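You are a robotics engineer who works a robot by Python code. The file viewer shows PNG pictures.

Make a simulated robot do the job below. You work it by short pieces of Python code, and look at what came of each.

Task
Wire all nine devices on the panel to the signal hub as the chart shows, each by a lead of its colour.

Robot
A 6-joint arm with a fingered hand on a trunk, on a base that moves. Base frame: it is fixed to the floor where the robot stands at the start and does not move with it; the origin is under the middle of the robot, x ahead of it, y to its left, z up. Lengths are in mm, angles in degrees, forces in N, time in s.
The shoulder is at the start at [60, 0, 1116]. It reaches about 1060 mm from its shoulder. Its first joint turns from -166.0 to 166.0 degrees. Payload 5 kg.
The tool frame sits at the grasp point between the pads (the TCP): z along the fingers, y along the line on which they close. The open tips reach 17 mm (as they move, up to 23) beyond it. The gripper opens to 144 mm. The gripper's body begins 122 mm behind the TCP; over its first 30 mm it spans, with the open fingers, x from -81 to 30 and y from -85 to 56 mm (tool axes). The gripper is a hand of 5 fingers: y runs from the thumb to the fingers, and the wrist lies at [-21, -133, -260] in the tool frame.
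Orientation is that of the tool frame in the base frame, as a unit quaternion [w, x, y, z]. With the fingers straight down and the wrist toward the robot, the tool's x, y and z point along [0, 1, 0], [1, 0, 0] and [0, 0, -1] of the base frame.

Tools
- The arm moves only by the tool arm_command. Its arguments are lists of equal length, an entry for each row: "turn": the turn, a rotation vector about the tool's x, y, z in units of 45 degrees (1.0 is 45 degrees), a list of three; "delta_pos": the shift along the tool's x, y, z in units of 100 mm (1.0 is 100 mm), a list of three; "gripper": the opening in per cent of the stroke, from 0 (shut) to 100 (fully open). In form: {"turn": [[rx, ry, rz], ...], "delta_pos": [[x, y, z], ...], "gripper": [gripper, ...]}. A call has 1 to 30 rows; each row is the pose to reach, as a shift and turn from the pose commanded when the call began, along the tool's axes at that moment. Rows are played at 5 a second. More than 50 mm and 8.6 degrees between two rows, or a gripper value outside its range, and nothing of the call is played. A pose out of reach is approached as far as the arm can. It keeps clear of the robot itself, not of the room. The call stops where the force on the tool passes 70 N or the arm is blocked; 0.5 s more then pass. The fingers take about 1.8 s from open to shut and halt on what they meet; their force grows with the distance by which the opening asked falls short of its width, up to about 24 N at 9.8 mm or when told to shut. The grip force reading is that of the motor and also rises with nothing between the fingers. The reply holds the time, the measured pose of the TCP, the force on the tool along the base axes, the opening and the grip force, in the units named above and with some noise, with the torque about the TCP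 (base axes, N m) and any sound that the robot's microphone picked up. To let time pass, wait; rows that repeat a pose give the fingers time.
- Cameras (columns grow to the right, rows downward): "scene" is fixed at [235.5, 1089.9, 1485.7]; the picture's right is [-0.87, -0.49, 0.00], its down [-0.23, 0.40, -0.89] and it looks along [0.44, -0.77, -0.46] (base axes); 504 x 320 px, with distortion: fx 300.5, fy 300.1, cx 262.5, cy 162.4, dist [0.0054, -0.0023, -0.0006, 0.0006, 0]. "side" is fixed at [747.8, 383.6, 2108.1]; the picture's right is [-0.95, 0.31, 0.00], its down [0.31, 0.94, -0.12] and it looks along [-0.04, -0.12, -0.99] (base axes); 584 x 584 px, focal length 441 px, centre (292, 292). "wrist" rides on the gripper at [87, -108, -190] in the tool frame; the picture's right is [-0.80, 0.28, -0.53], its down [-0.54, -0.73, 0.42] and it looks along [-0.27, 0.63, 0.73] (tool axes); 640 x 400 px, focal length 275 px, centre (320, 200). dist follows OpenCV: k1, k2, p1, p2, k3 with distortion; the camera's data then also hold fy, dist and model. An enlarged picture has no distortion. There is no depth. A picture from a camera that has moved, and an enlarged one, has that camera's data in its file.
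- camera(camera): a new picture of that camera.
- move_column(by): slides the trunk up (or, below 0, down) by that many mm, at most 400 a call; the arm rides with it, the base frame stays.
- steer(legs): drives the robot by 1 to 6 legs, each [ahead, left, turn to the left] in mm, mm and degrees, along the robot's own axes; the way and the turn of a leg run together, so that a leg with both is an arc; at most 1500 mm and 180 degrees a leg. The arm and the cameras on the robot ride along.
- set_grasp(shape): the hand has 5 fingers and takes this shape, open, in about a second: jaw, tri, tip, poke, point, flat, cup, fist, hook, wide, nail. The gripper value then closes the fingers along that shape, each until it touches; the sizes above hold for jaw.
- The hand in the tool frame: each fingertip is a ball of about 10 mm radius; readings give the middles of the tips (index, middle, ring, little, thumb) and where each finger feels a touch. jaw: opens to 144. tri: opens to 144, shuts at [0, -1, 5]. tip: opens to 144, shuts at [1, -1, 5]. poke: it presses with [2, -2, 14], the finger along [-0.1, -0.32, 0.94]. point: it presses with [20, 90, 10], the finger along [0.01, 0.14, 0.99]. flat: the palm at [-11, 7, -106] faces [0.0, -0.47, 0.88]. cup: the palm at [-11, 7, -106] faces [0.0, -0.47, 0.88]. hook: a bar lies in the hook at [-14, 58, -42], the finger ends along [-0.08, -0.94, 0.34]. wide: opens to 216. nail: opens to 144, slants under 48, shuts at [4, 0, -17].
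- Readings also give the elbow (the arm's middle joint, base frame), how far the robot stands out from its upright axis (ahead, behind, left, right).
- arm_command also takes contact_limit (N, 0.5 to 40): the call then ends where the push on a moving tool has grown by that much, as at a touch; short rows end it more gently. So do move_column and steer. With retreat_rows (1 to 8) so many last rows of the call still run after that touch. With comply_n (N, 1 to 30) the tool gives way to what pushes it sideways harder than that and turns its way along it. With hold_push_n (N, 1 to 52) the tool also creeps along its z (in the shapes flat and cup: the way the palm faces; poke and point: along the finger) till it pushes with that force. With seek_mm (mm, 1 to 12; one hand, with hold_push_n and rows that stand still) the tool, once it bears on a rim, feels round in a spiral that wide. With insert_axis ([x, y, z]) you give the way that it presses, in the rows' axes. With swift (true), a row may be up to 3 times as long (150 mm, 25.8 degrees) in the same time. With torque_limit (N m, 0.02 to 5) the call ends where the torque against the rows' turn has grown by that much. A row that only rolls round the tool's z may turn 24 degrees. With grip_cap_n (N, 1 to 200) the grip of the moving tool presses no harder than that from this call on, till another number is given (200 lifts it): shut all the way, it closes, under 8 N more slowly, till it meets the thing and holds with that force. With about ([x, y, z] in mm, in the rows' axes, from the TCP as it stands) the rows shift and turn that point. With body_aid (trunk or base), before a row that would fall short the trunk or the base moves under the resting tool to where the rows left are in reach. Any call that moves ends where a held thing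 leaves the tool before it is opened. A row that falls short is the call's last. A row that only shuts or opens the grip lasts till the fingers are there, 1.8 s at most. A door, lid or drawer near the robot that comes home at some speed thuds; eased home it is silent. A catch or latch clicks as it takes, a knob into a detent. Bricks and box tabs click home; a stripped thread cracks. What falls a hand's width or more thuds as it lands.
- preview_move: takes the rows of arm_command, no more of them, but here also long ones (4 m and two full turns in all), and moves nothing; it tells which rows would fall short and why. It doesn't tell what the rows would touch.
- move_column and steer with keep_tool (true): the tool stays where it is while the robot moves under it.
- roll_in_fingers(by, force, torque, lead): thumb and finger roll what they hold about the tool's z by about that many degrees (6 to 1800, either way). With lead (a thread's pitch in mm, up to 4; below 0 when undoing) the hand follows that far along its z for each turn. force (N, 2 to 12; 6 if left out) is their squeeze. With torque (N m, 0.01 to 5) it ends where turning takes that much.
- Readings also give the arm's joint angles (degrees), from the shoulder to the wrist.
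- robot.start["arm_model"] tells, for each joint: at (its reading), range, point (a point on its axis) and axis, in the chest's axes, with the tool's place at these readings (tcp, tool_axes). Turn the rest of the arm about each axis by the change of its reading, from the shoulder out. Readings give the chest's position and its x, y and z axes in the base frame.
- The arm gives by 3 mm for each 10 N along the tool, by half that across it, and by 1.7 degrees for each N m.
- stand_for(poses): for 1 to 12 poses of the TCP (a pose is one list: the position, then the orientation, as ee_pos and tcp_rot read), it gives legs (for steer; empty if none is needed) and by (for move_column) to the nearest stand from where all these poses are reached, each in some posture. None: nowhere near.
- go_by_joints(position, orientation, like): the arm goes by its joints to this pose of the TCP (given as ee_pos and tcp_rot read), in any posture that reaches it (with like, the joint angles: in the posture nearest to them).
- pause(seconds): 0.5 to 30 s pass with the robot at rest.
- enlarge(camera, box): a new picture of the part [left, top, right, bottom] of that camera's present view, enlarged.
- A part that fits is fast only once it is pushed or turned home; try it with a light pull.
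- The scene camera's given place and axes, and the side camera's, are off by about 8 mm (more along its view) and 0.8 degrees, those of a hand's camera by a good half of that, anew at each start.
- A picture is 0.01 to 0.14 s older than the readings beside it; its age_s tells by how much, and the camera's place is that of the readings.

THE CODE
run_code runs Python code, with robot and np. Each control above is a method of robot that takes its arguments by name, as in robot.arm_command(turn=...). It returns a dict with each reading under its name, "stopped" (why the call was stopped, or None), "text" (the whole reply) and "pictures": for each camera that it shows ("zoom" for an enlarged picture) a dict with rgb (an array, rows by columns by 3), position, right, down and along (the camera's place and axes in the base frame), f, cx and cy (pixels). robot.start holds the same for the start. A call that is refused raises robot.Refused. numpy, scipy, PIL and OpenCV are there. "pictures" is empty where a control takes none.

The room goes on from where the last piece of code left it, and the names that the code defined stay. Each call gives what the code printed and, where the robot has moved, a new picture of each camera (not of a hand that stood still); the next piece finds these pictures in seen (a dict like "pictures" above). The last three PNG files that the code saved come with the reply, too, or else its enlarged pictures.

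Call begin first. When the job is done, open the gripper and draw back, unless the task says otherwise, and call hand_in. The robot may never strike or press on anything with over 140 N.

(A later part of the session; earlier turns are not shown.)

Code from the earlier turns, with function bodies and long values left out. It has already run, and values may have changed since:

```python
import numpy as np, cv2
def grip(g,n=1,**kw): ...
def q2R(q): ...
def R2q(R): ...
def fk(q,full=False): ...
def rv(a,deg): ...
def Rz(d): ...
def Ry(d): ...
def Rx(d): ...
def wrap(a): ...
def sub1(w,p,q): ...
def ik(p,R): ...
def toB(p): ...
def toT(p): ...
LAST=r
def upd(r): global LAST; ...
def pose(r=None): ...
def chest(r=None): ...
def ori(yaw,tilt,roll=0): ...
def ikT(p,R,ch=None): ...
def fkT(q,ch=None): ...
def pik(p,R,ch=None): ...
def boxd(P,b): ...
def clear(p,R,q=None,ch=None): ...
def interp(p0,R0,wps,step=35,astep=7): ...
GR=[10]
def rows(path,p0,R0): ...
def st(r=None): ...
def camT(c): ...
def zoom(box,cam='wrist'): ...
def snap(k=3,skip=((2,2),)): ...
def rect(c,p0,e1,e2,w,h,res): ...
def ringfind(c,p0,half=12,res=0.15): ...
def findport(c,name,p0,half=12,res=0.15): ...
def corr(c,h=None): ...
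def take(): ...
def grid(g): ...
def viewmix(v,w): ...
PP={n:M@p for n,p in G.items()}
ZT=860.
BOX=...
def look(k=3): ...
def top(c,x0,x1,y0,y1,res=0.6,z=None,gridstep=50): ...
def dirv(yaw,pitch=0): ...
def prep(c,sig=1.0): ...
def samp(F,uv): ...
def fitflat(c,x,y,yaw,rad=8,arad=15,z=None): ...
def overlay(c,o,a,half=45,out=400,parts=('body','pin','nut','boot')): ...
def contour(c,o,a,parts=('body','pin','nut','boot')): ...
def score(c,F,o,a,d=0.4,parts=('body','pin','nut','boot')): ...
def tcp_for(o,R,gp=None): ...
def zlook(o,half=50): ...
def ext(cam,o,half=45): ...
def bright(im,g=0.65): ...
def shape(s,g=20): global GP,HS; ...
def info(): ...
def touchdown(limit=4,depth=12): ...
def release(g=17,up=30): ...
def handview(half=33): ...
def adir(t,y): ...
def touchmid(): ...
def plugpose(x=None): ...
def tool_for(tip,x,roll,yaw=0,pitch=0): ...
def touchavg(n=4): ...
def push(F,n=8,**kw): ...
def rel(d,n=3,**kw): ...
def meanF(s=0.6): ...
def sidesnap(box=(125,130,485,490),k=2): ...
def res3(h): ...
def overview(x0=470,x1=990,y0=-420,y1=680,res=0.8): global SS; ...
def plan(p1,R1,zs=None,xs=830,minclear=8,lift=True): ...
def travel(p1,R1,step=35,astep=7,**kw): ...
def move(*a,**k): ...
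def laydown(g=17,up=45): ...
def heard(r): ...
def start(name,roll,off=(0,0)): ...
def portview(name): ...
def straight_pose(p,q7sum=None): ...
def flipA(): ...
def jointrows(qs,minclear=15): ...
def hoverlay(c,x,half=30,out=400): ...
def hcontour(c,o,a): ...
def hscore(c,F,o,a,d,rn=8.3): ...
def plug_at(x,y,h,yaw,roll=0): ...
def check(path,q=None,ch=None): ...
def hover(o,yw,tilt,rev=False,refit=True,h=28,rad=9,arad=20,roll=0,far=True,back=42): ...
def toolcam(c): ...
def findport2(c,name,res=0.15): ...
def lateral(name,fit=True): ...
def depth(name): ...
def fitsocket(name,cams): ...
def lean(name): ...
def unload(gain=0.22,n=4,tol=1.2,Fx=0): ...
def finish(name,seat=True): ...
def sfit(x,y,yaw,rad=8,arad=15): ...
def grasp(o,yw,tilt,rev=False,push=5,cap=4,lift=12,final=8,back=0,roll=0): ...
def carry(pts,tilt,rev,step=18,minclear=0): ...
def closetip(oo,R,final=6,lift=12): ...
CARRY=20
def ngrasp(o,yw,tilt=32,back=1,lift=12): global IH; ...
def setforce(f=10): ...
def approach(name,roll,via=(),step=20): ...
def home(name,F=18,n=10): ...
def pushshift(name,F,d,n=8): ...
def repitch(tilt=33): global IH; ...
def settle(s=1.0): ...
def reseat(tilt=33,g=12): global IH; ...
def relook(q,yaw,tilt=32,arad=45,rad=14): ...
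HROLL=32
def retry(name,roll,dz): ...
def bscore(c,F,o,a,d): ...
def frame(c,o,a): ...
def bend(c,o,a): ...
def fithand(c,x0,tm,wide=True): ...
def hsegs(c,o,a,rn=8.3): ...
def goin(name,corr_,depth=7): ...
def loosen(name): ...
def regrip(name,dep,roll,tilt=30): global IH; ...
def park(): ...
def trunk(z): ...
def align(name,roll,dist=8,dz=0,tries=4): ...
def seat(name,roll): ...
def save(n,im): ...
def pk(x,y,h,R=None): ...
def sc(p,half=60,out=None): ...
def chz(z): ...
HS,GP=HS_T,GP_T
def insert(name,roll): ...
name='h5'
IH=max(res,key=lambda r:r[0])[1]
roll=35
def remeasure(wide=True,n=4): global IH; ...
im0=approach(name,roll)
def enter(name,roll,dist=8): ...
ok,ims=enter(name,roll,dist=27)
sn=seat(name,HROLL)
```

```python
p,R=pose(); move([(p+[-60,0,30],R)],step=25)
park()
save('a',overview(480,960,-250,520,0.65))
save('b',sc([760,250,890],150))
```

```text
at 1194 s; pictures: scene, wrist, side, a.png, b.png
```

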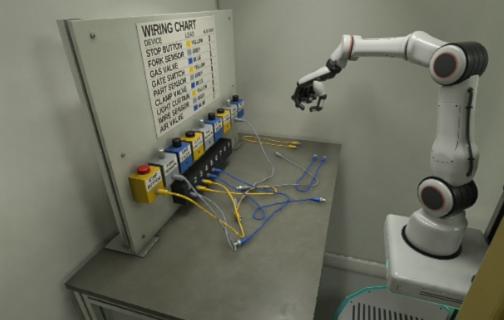

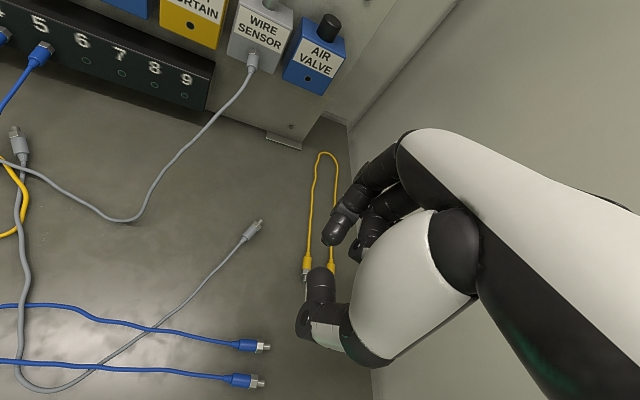

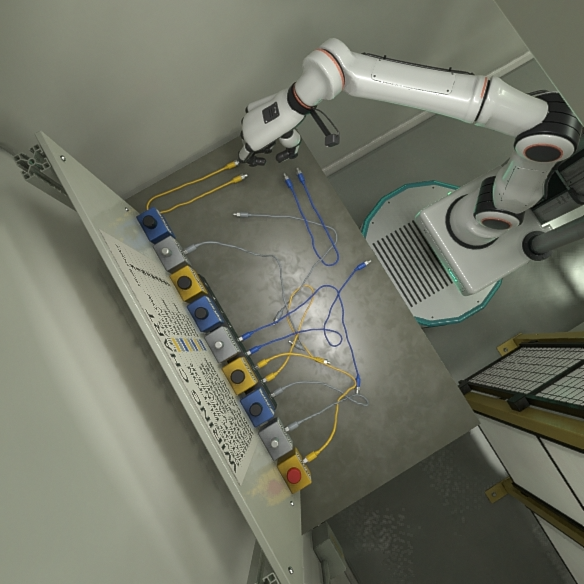

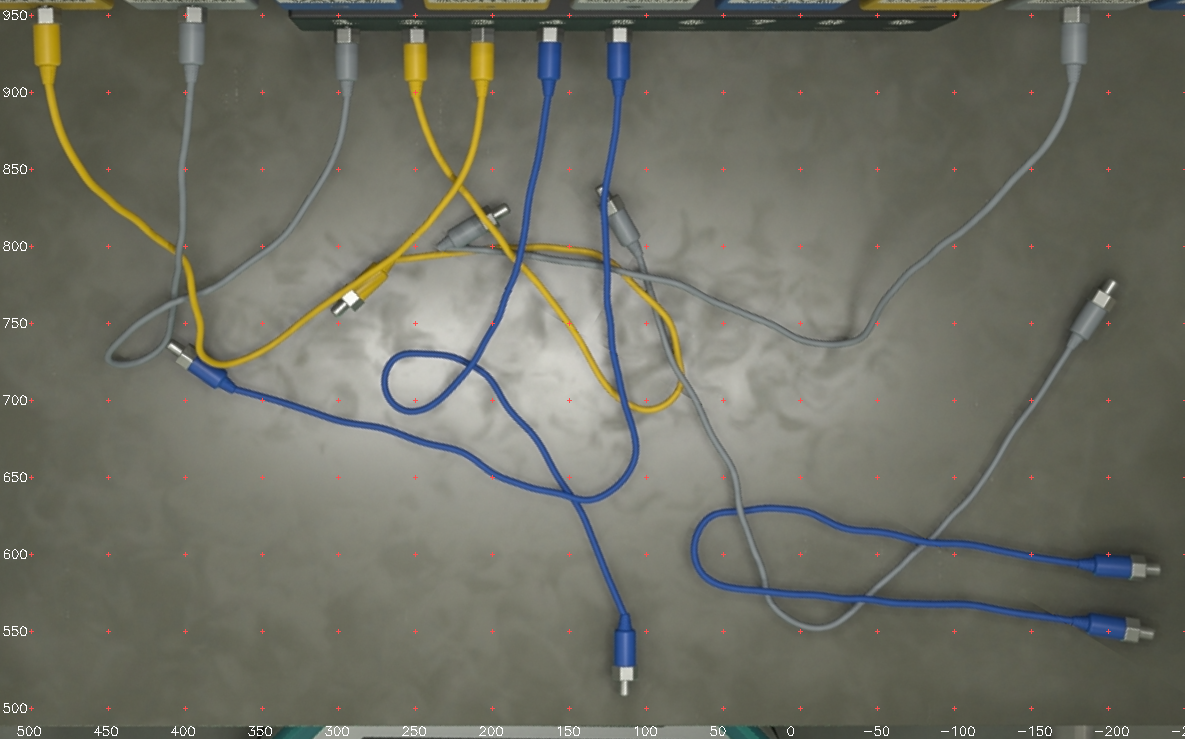

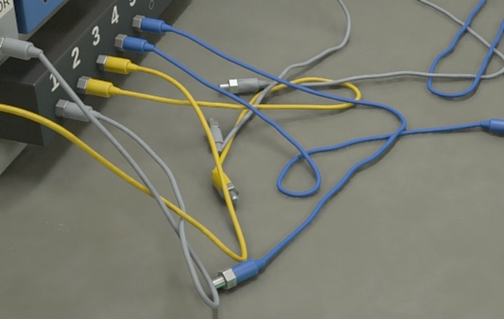

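```python
v=look(); print(v['position'],SS['position'])
a=top(SS,680,920,-200,120,0.4); b=top(v,680,920,-200,120,0.4)
save('a',np.vstack([a,b]))
```

```text
[ 565.96  -92.89 1278.57] [ 817.71  205.08 2106.14]
at 1195 s; pictures: scene, wrist, side, a.png
```

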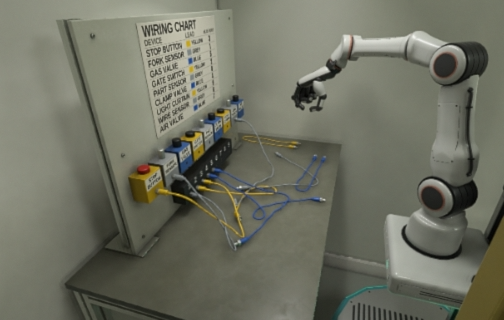

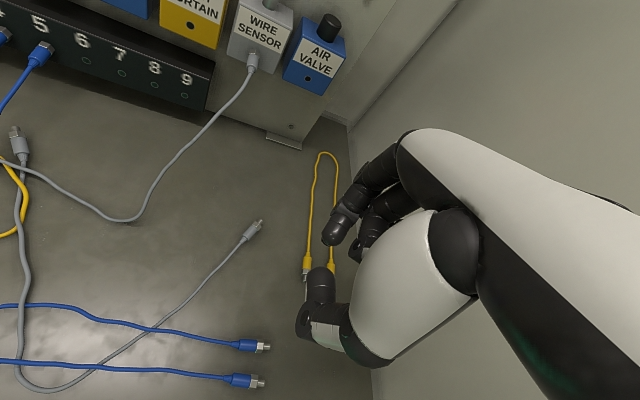

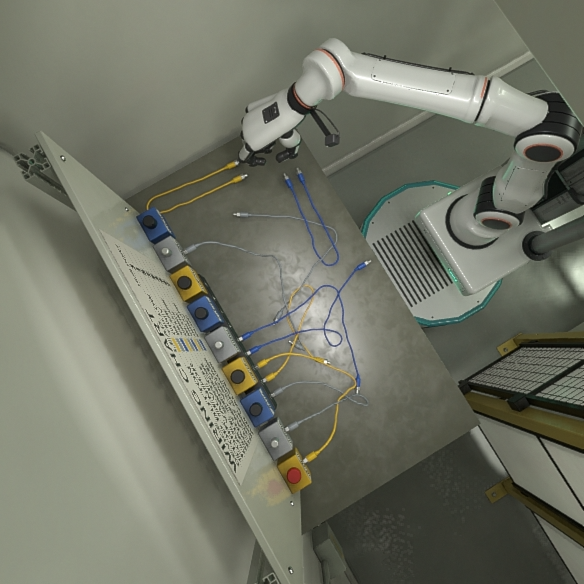

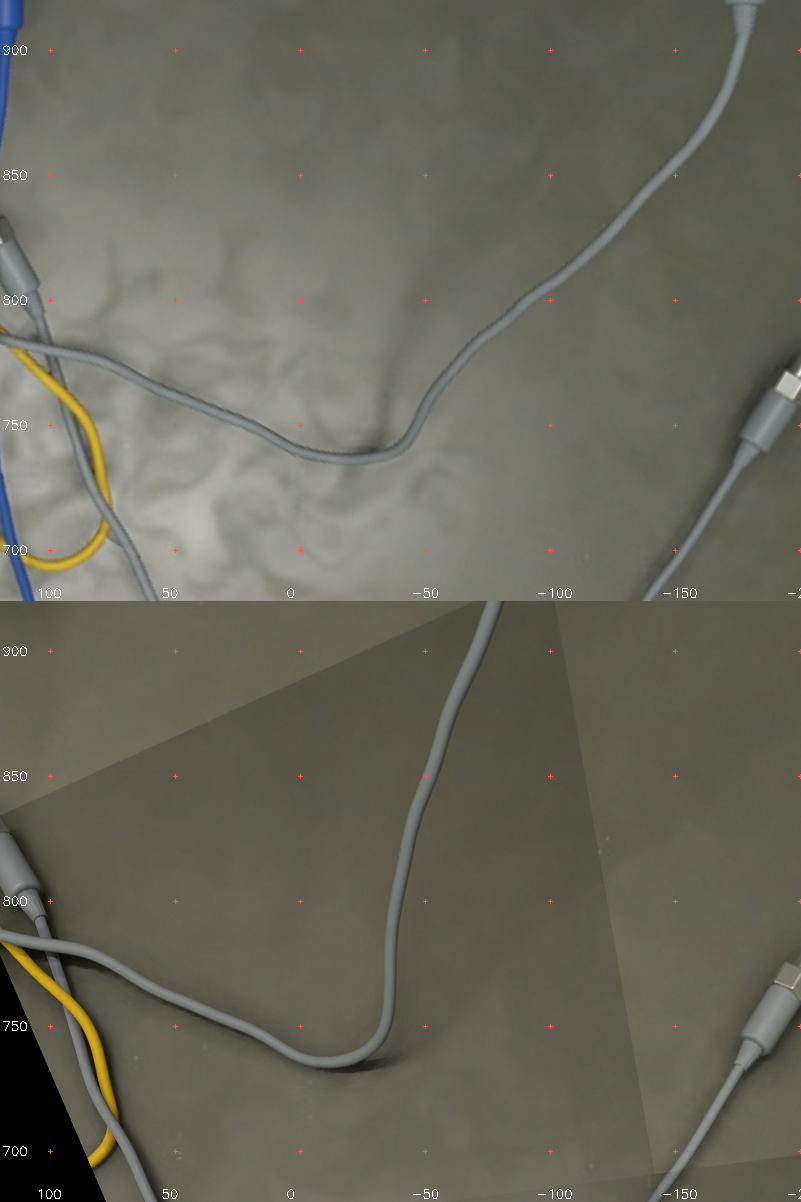

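```python
travel([680,-20,980],ori(10,15))
shape('tip',24)
Rc=ori(-50,15); pc0=np.array([739,-36,ZT+14.])
print(pik(tcp_for(pc0,Rc),Rc), pik(tcp_for([775,-255,ZT+30],Rc),Rc))
back=-dirv(-70)
travel(tcp_for(pc0+back*45+[0,0,50],Rc),Rc)
move([(tcp_for(pc0+back*35+[0,0,5],Rc),Rc)],step=12,minclear=-3)
move([(tcp_for(pc0,Rc),Rc)],step=5,minclear=-5,contact_limit=4); settle(0.6); info()
save('a',bright(handview(60)['rgb'])); save('b',sc(pc0,60))
```

```text
[([4, 34, 82, -67, 102, 119], 53), ([4, 34, 82, 177, -102, 2], -13)] [([22, 50, 54, -71, 102, 98], 52), ([22, 50, 54, 173, -102, -19], -9)]
  w 34.1 gf 0.0 touch None meanF [-0.1  0.3 -0. ] snd []
at 1210 s; pictures: scene, wrist, side, a.png, b.png
```

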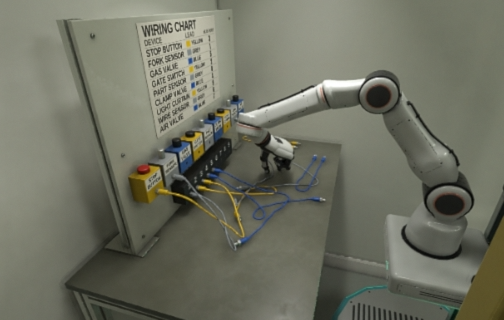

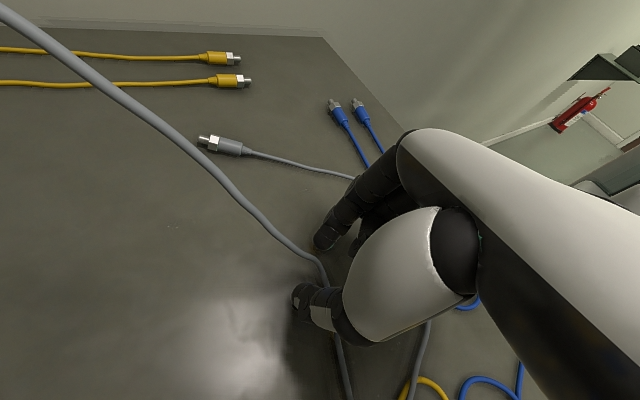

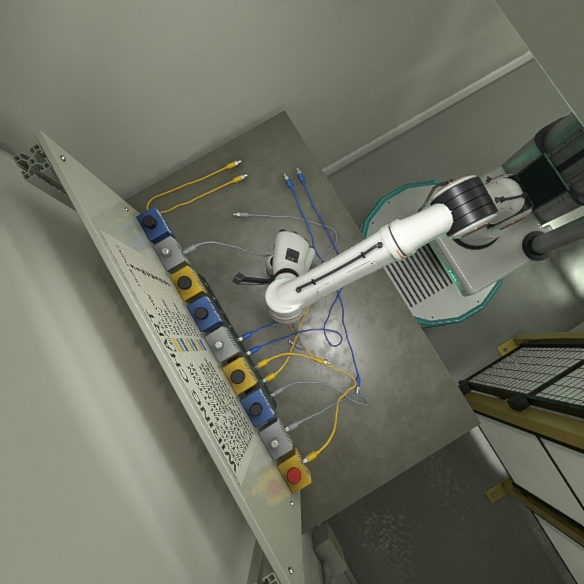

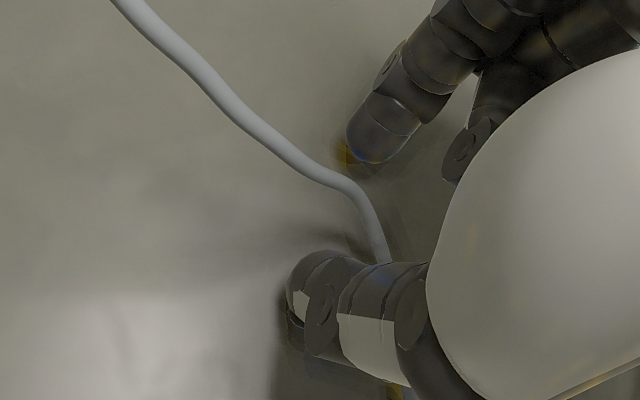

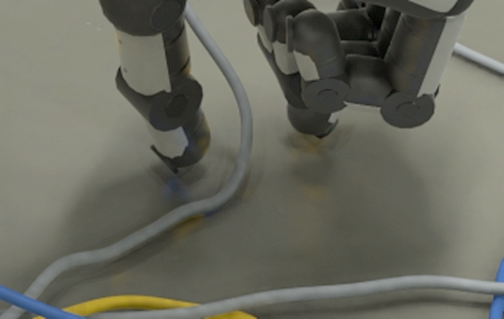

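```python
GR[0]=0; upd(grip(0,4,grip_cap_n=8)); settle(0.5); info()
save('a',bright(handview(60)['rgb']))
ims=[]
for P in ([745,-80,25],[755,-130,28]):
    move([(tcp_for([P[0],P[1],ZT+P[2]],Rc),Rc)],step=8,minclear=-5,contact_limit=6); settle(0.5); info(); ims.append(sc([780,130,880],130))
save('b',np.vstack(ims))
```

```text
w 0.0 gf 8.0 touch None meanF [-0.1 -0.2 -0.1] snd []
  w 0.0 gf 7.4 touch None meanF [-0.1  0.   0.4] snd []
  w 0.0 gf 7.7 touch None meanF [-0.  -0.1 -0.6] snd []
at 1221 s; pictures: scene, wrist, side, a.png, b.png
```

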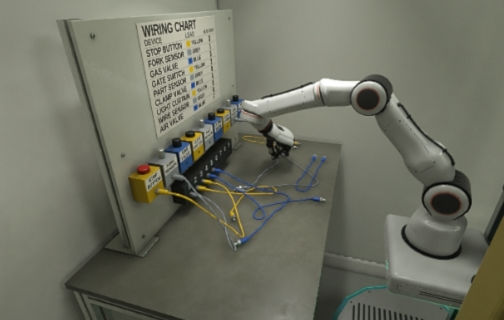

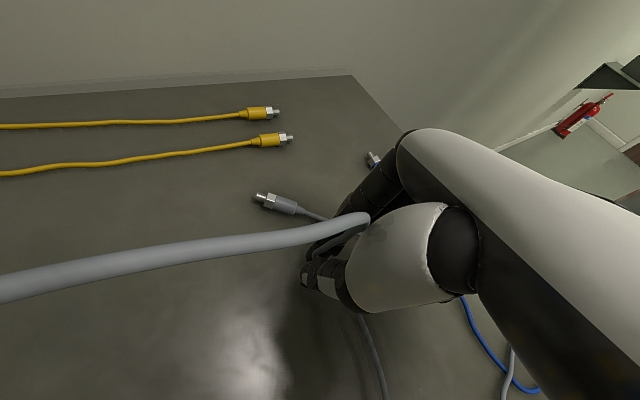

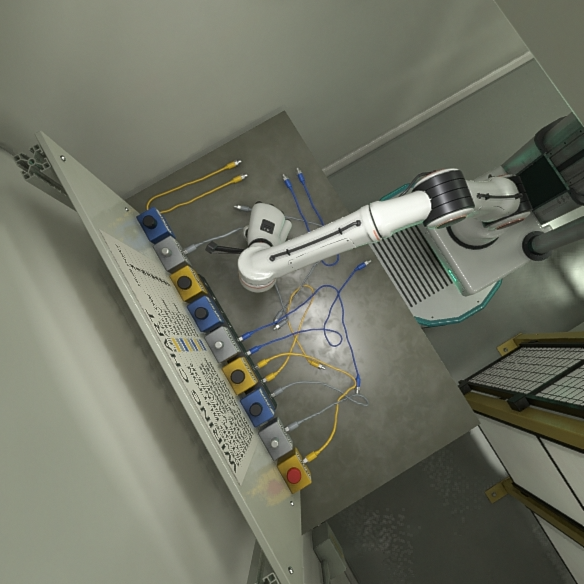

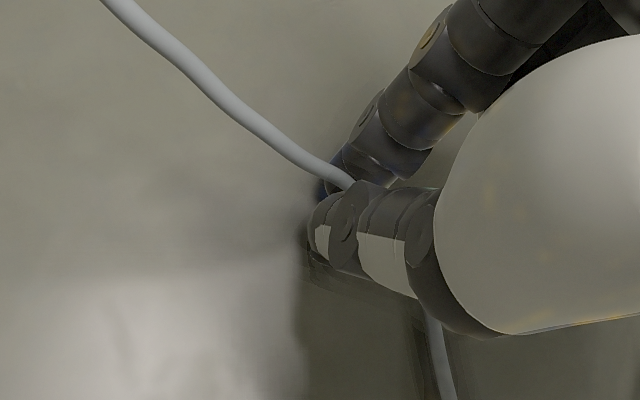

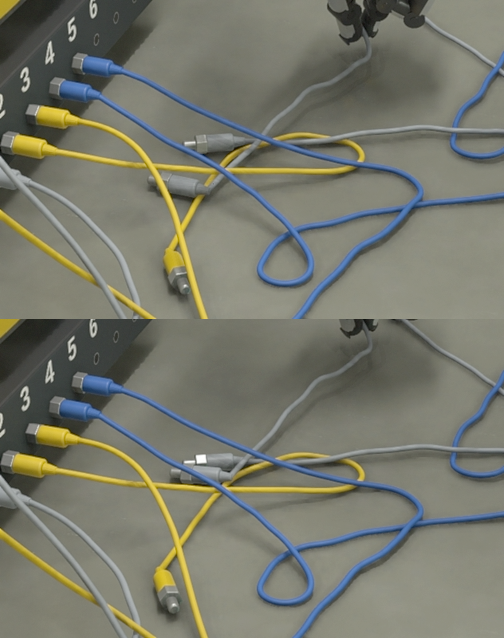

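```python
ims=[]
for P in ([760,-180,35],[762,-225,35],[762,-262,35]):
    move([(tcp_for([P[0],P[1],ZT+P[2]],Rc),Rc)],step=8,minclear=-5,contact_limit=6); settle(0.5); info(); ims.append(sc([780,60,880],130))
save('b',np.vstack(ims))
```

```text
w 0.0 gf 8.0 touch None meanF [-0.2  0.4 -0.2] snd []
  w 0.0 gf 7.5 touch None meanF [ 0.3  0.2 -0.2] snd []
  w 0.0 gf 7.8 touch None meanF [1.1 1.4 1.1] snd []
at 1229 s; pictures: scene, wrist, side, b.png
```

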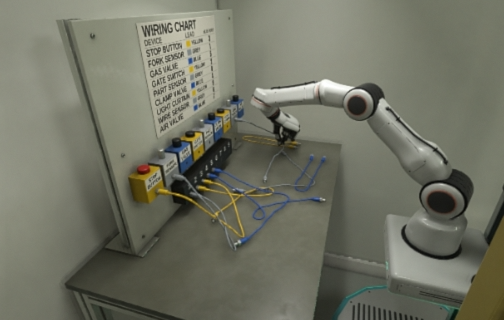

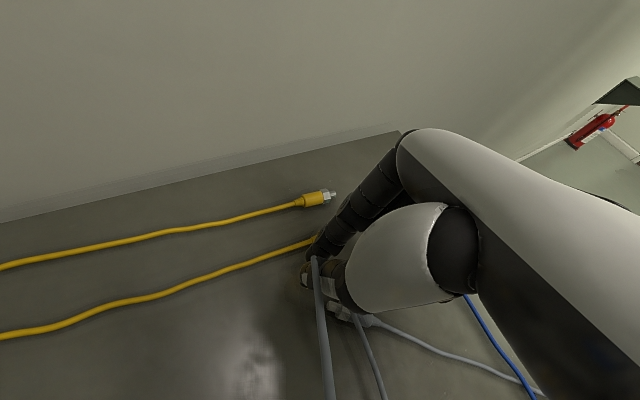

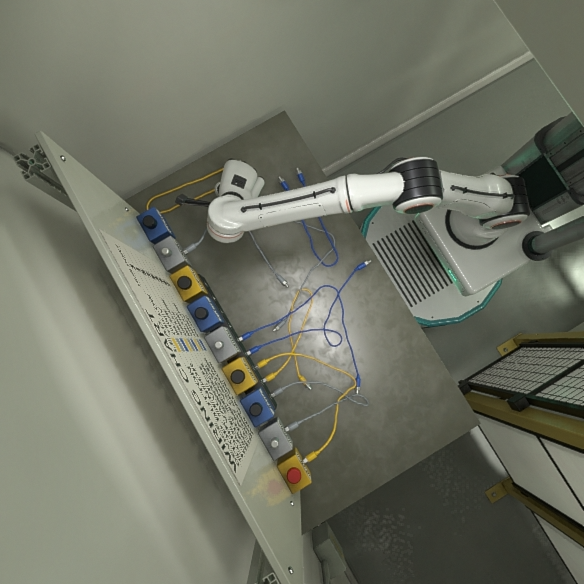

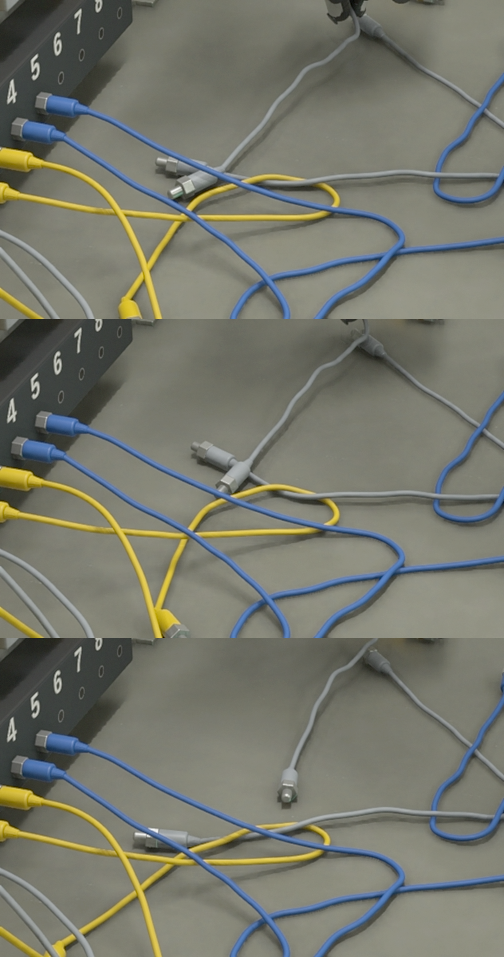

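```python
move([(tcp_for([775,-245,ZT+30],Rc),Rc)],step=8,minclear=-5,contact_limit=6)
GR[0]=40; upd(grip(40,4)); settle(0.6)
i0=sc([800,-200,900],130)
p,R=pose(); move([(p+[-25,-10,40],R),(p+[-80,-10,90],R)],step=12,minclear=-5,contact_limit=6); settle(0.5)
save('b',np.vstack([i0,sc([800,-200,900],130)])); st()
```

```text
t 1239.2 p [ 693.3 -255.9  986.2] F [ 0.   0.1 -0.1] w 57.0 gf 0.0 q [25, 32, 0, 70, -71, 102, 94]
at 1239 s; pictures: scene, wrist, side, b.png
```

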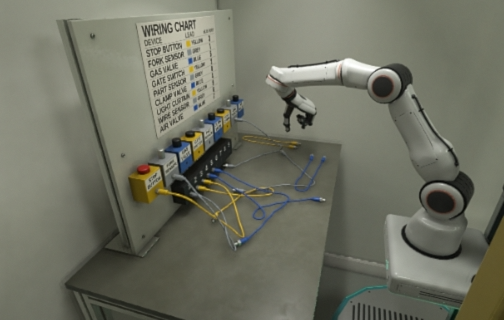

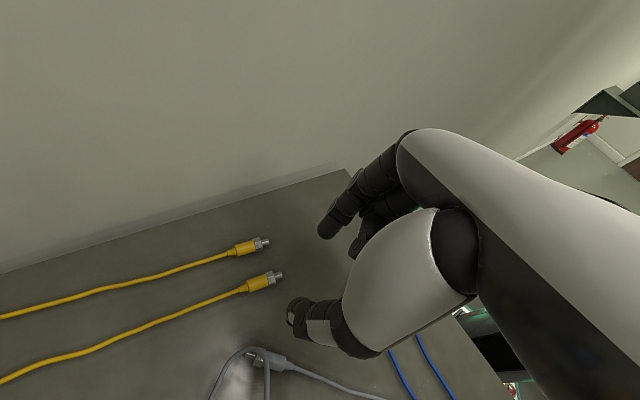

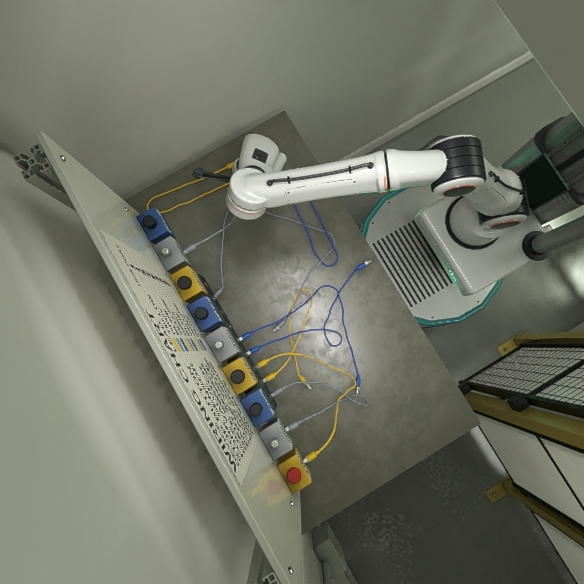

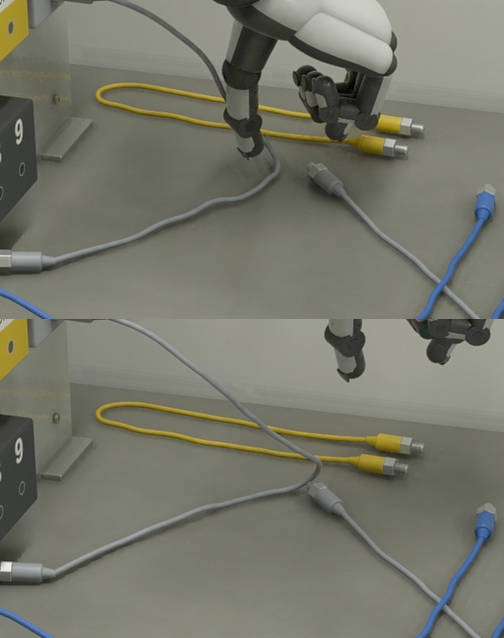

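```python
GR[0]=20; park(); v=look()
save('a',overview(480,1000,-380,520,0.75))
save('b',top(v,700,1000,-300,120,0.5))
```

```text
at 1246 s; pictures: scene, wrist, side, a.png, b.png
```

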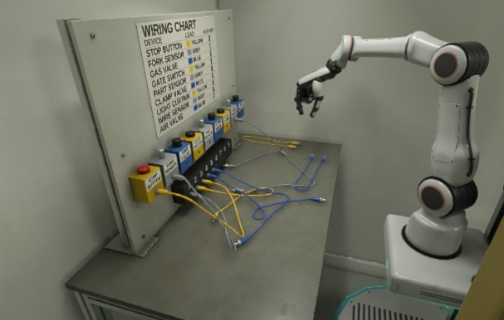

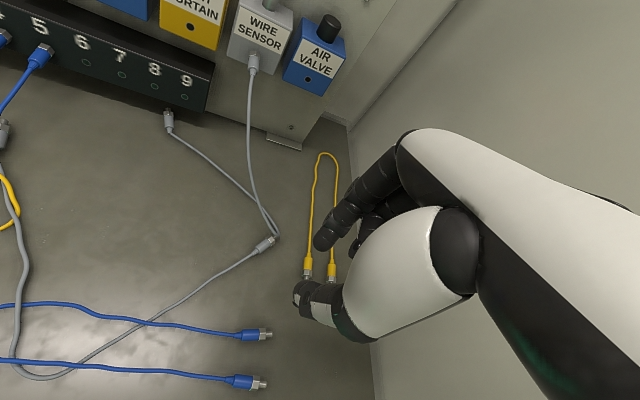

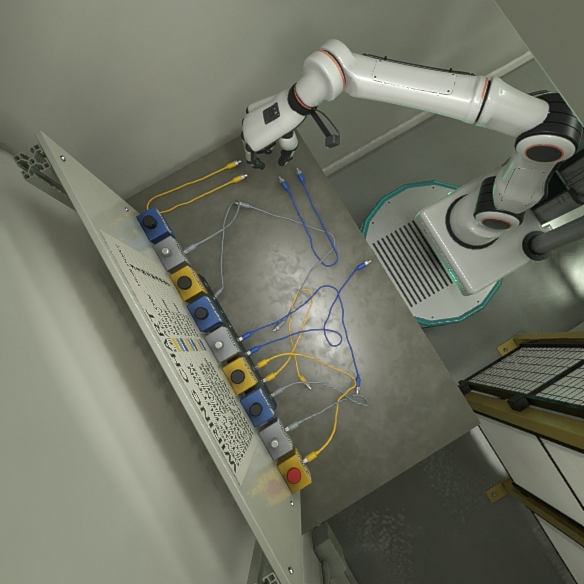

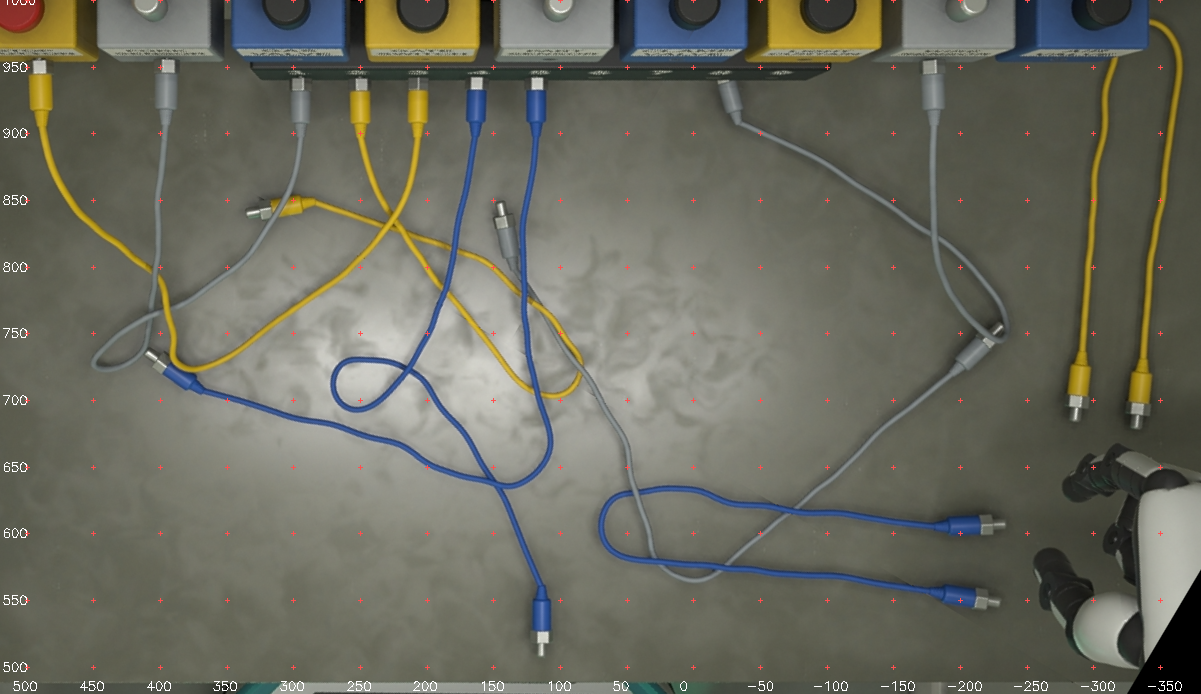

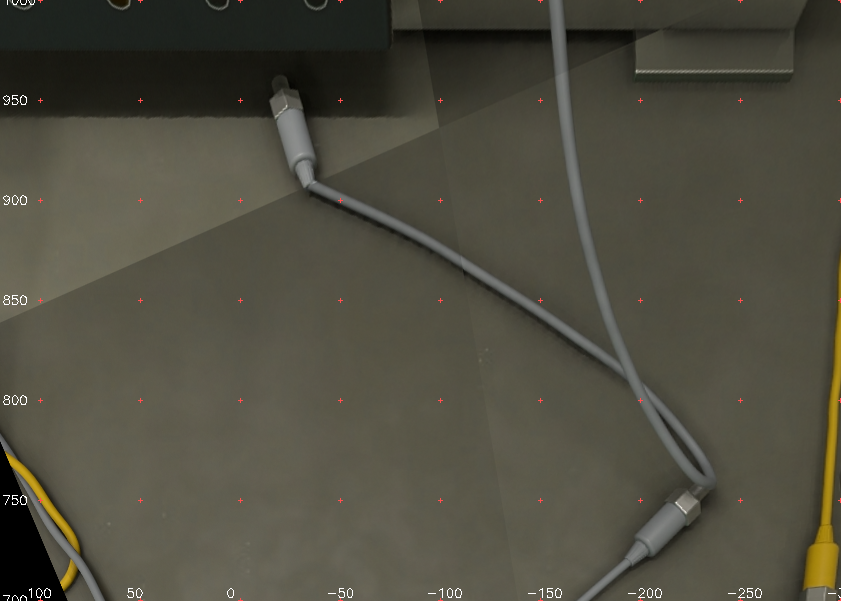

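```python
shape('nail',15)
o,yw,_=fitflat(v,932,-26,15,6,15); print(o,yw)
def clr(p,R,keys=('hub','dev','panel')):
    P=HS[:,:3]@R.T+p; return [(k,round(float((boxd(P,BOX[k])-HS[:,3]).min()),1),int((boxd(P,BOX[k])-HS[:,3]).argmin())) for k in keys]
for dy in (0,-8):
  for h in (5,13,27):
    R=ori(yw+dy,32); p_=tcp_for(o+[0,0,h]-2*dirv(yw),R); print(dy,h,clr(p_,R),pik(p_,R)[:1])
R=ori(yw-6,32)
travel(tcp_for([800,-10,ZT+90],R),R)
move([(tcp_for(o-dirv(yw)*48+[0,0,26],R),R)],step=15,minclear=-3); settle(0.8)
c=zlook(o); o,yw,s_=fitflat(c,o[0],o[1],yw,8,15); print(o,yw,s_); save('a',overlay(c,o,dirv(yw),out=400))
```

```text
[929.22 -28.14 867.5 ] 15.894491264411975
0 5 [('hub', 7.8, 1), ('dev', 37.6, 18), ('panel', 42.3, 0)] [([10, 34, 92, -70, 27, 121], 51)]
0 13 [('hub', 6.8, 0), ('dev', 37.6, 18), ('panel', 42.3, 0)] [([10, 33, 91, -69, 27, 119], 53)]
0 27 [('hub', -7.2, 0), ('dev', 37.6, 18), ('panel', 42.3, 0)] [([10, 32, 91, -66, 28, 115], 56)]
-8 5 [('hub', 13.5, 1), ('dev', 22.5, 18), ('panel', 48.6, 0)] [([8, 35, 89, -73, 36, 125], 47)]
-8 13 [('hub', 7.6, 0), ('dev', 22.5, 18), ('panel', 48.6, 0)] [([8, 35, 89, -72, 37, 124], 48)]
-8 27 [('hub', -4.6, 0), ('dev', 22.5, 18), ('panel', 48.6, 0)] [([8, 34, 89, -70, 37, 121], 51)]
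[928.46 -29.08 867.5 ] 15.02576344576841 0.6838593167401311
at 1257 s; pictures: scene, wrist, side, a.png
```

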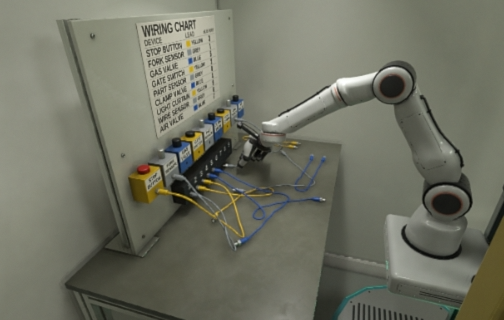

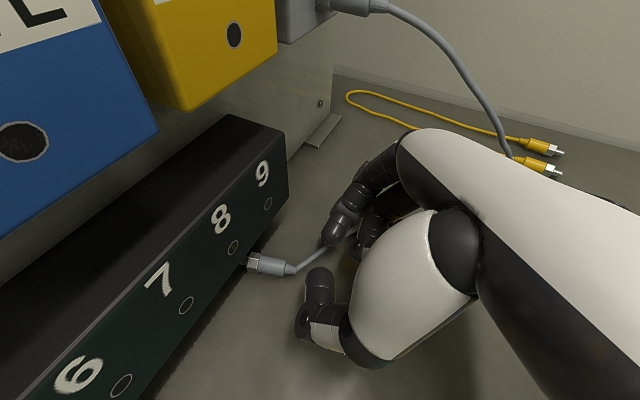

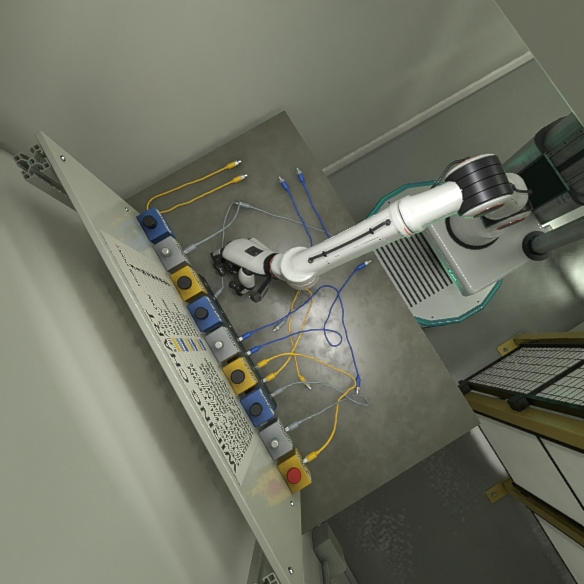

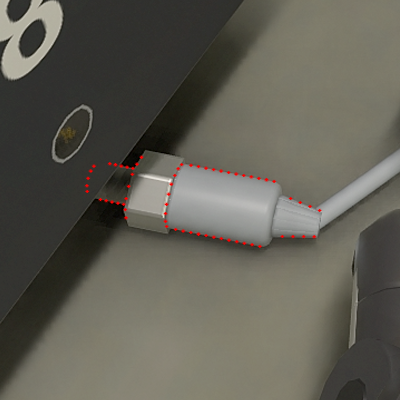

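```python
def ngrasp(o,yw,tilt=32,back=1,lift=12,low=False):
    global IH
    R=ori(yw,tilt); o=o-back*dirv(yw); a=dirv(yw)
    at=lambda b,h:(tcp_for([o[0]-b*a[0],o[1]-b*a[1],ZT+h],R),R)
    if low:
        move([at(22,31)],step=10,minclear=-5); move([at(6,25),at(0,20)],step=3,force=True,contact_limit=4); settle(0.5)
    else:
        move([at(0,34)],step=12,minclear=-5); settle(0.5)
        move([at(0,21)],step=4,force=True,contact_limit=4); settle(0.5)
    for i in range(2):
        move([at(0,5)],step=1.5,contact_limit=3+i,force=True)
        settle(0.5); p,Rm=pose(); pc=p+Rm@GP
        if pc[2]<ZT+14.5: break
    print('pinch centre',pc,'err',(Rz(-yw)@(pc-o))[:2],LAST.get('touch'))
    if pc[2]>ZT+14.5: print('TOO HIGH'); return False
    GR[0]=0
    upd(grip(0,5,grip_cap_n=5,hold_push_n=4,insert_axis=(Rm.T@[0,0,-1]).tolist()))
    p,Rm=pose()
    move([(p+[0,0,7],Rm),(p+[0,0,lift]-a*14,Rm)] if low else [(p+[0,0,lift],Rm)],step=4,force=True)
    for f in (8,13,CARRY): upd(grip(0,2,grip_cap_n=f))
    settle(0.6); info(); IH=np.array([1.1,-2,-14,tilt,0.])
    t=LAST.get('touch'); return bool(t and t[0] and t[4] and t[0][1]-t[4][1]>10.5)
ok=ngrasp(o,yw-4,tilt=32,back=1.5,low=True); print(ok)
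if ok:
    print(setforce()); p,R=pose(); move([(p+[-60,0,12],R)],step=10,minclear=-5); settle(0.5); save('a',remeasure(n=3))
```

```text
pinch centre [927.53 -29.82 872.14] err [ 0.44 -0.55] [None, None, None, None, [-3.0, -23.1, -7.6]]
  w 7.3 gf 9.1 touch [[3.2, 6.0, -14.4], None, None, None, [3.2, -9.0, -14.7]] meanF [ 0.5  0.1 -0.3] snd []
True
9.1
  bend -2.3 +- 0.7 k 0.05   bend -2.4 +- 0.7 k 0.05   bend -2.3 +- 0.7 k 0.05   bend -2.4 +- 0.7 k 0.05   bend 6.2 +- 3.2 k 0.04 in hand [  2.47  -1.6  -12.7   29.23  -5.58] 0.76 touch [  3.45  -0.9  -14.7 ] 14.2 w 7.3 9.0
at 1274 s; pictures: scene, wrist, side, a.png
```

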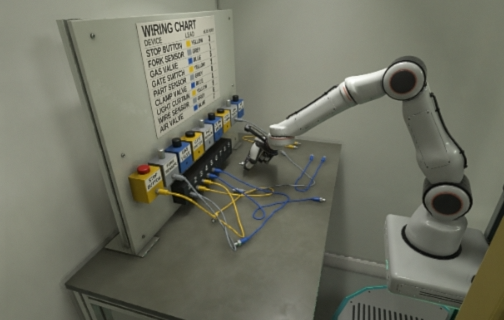

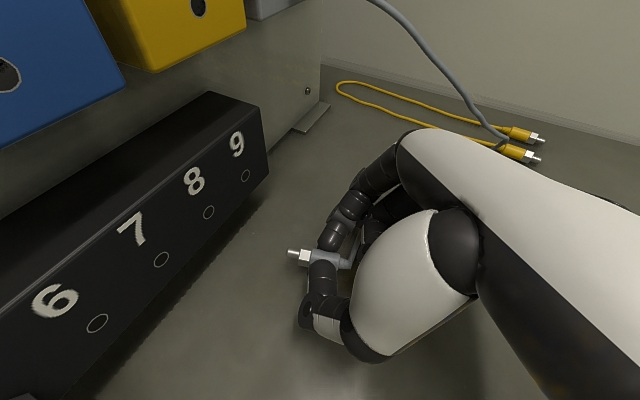

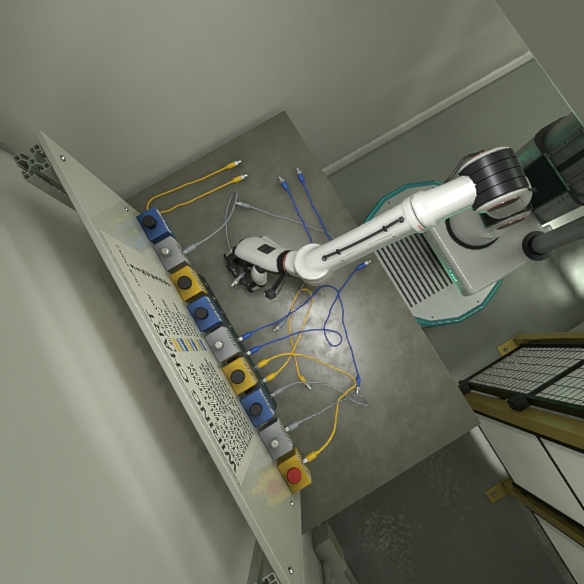

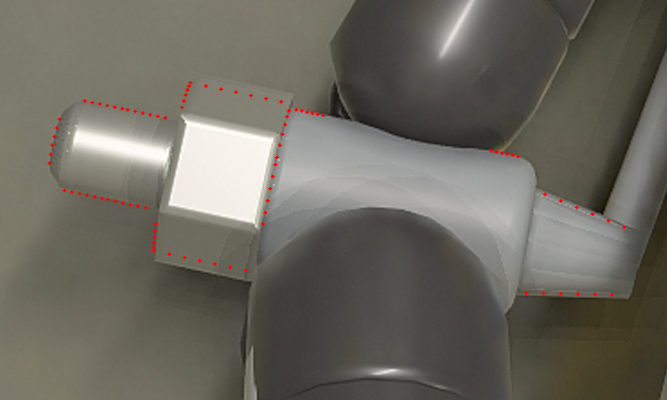

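```python
name='h6'; roll=HROLL; yp=PP[name][1]
im0=approach(name,roll,via=[plug_at(820,0,70,5,15),plug_at(820,yp-20,110,-5,roll)]); save('a',im0)
print(insert(name,roll))
```

```text
bend -2.7 +- 0.7 k 0.05 in hand [  2.54  -1.93 -12.52  29.2   -4.92] 0.8 touch [  3.   -1.6 -14.3] 12.8 w 5.2 9.3
  bend -3.0 +- 0.7 k 0.05 in hand [  2.38  -1.76 -12.23  29.44  -4.8 ] 0.84 touch [  2.9  -1.6 -13.8] 13.0 w 5.2 8.9
 lateral -0.81 along [-0.    1.    0.08] score 0.62 port seen [0.   0.02 4.31] tip [-7.09 -0.38 -0.91] dir [ 1.   -0.01 -0.  ]
after [5.24 0.96 0.25] F [-3.74 -0.43 -0.46]  []
 deepen [ 8.51 -0.47  1.74] [-8.45 -0.62  0.4 ] []
entered True
  w 4.9 gf 15.9 touch [[3.1, 5.3, -13.2], None, None, None, [2.8, -8.1, -11.5]] meanF [-6.   0.3  0.4] snd []
 push [15.9  -0.3   1.53] [-22.96  -0.77  -1.5 ] ['heard: snap'] None
  w 4.9 gf 24.2 touch [[5.0, 6.2, -9.5], None, None, None, [2.4, -7.4, -9.4]] meanF [-20.7  -0.9  -0.2] snd ['heard: snap']
snap True
 pull [ 3.81 -2.63 -2.4 ] moved -2.8 FAST
True
at 1296 s; pictures: scene, wrist, side, a.png, b.png, c.png
```

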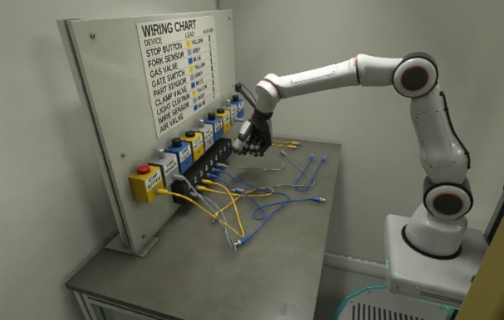

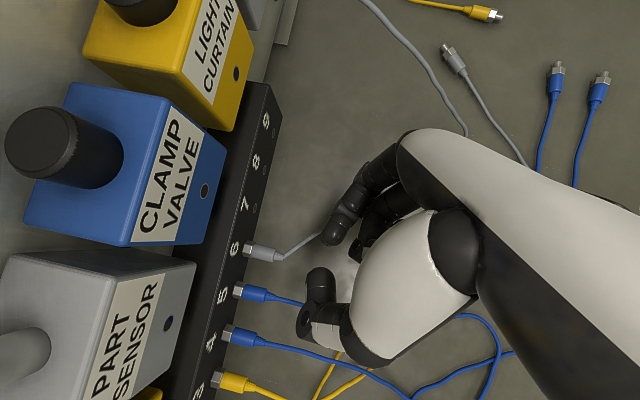

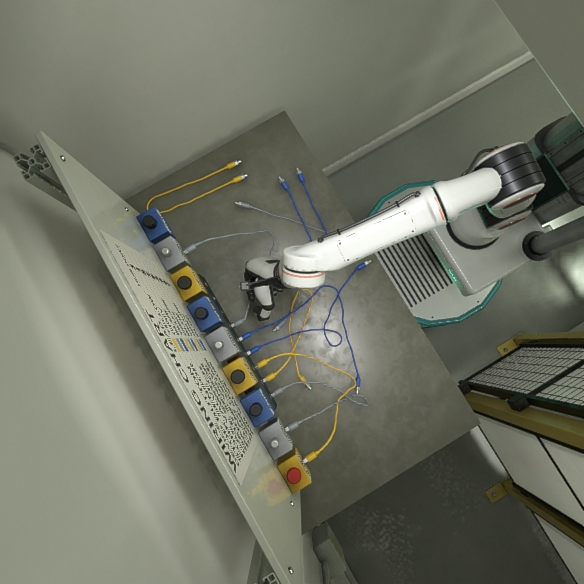

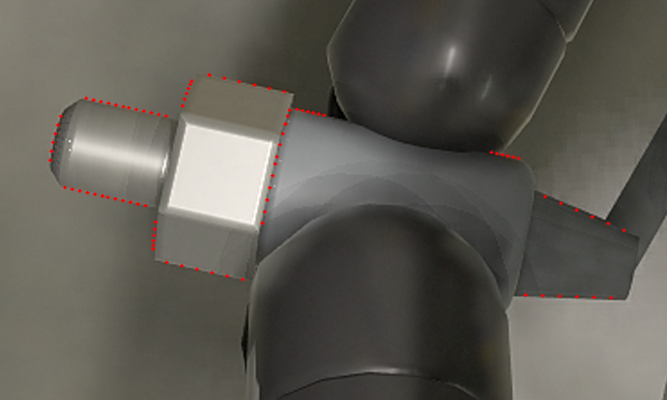

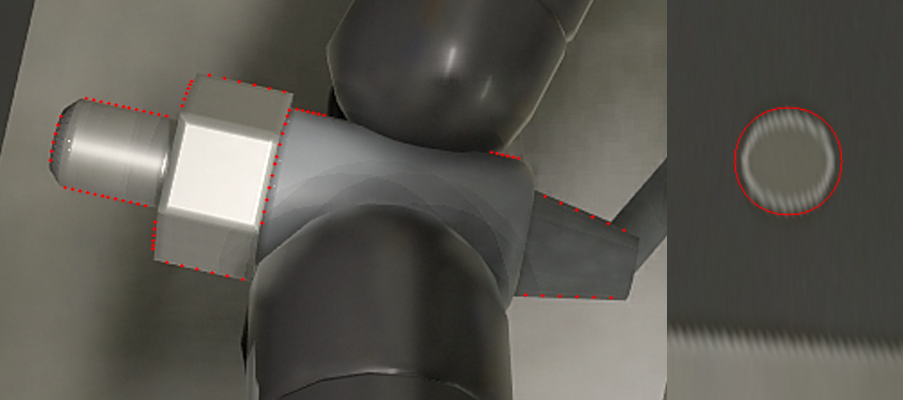

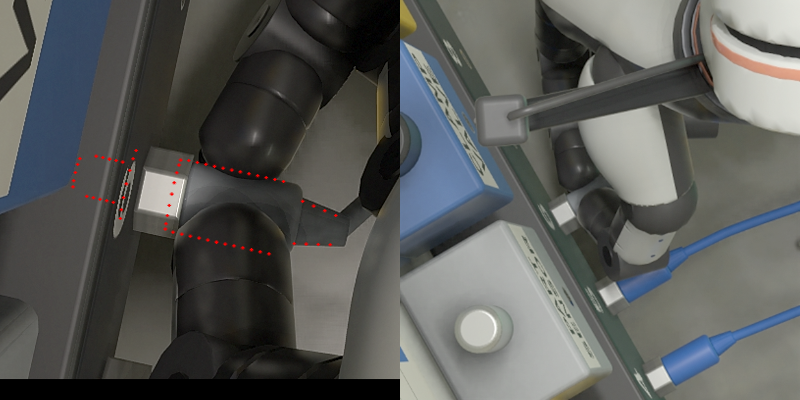

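```python
p,R=pose(); move([(p+[-50,0,50],R)],step=25)
park(); v=look()
save('a',overview(480,1000,-380,520,0.75))
save('b',top(v,500,900,-300,120,0.5))
```

```text
at 1303 s; pictures: scene, wrist, side, a.png, b.png
```

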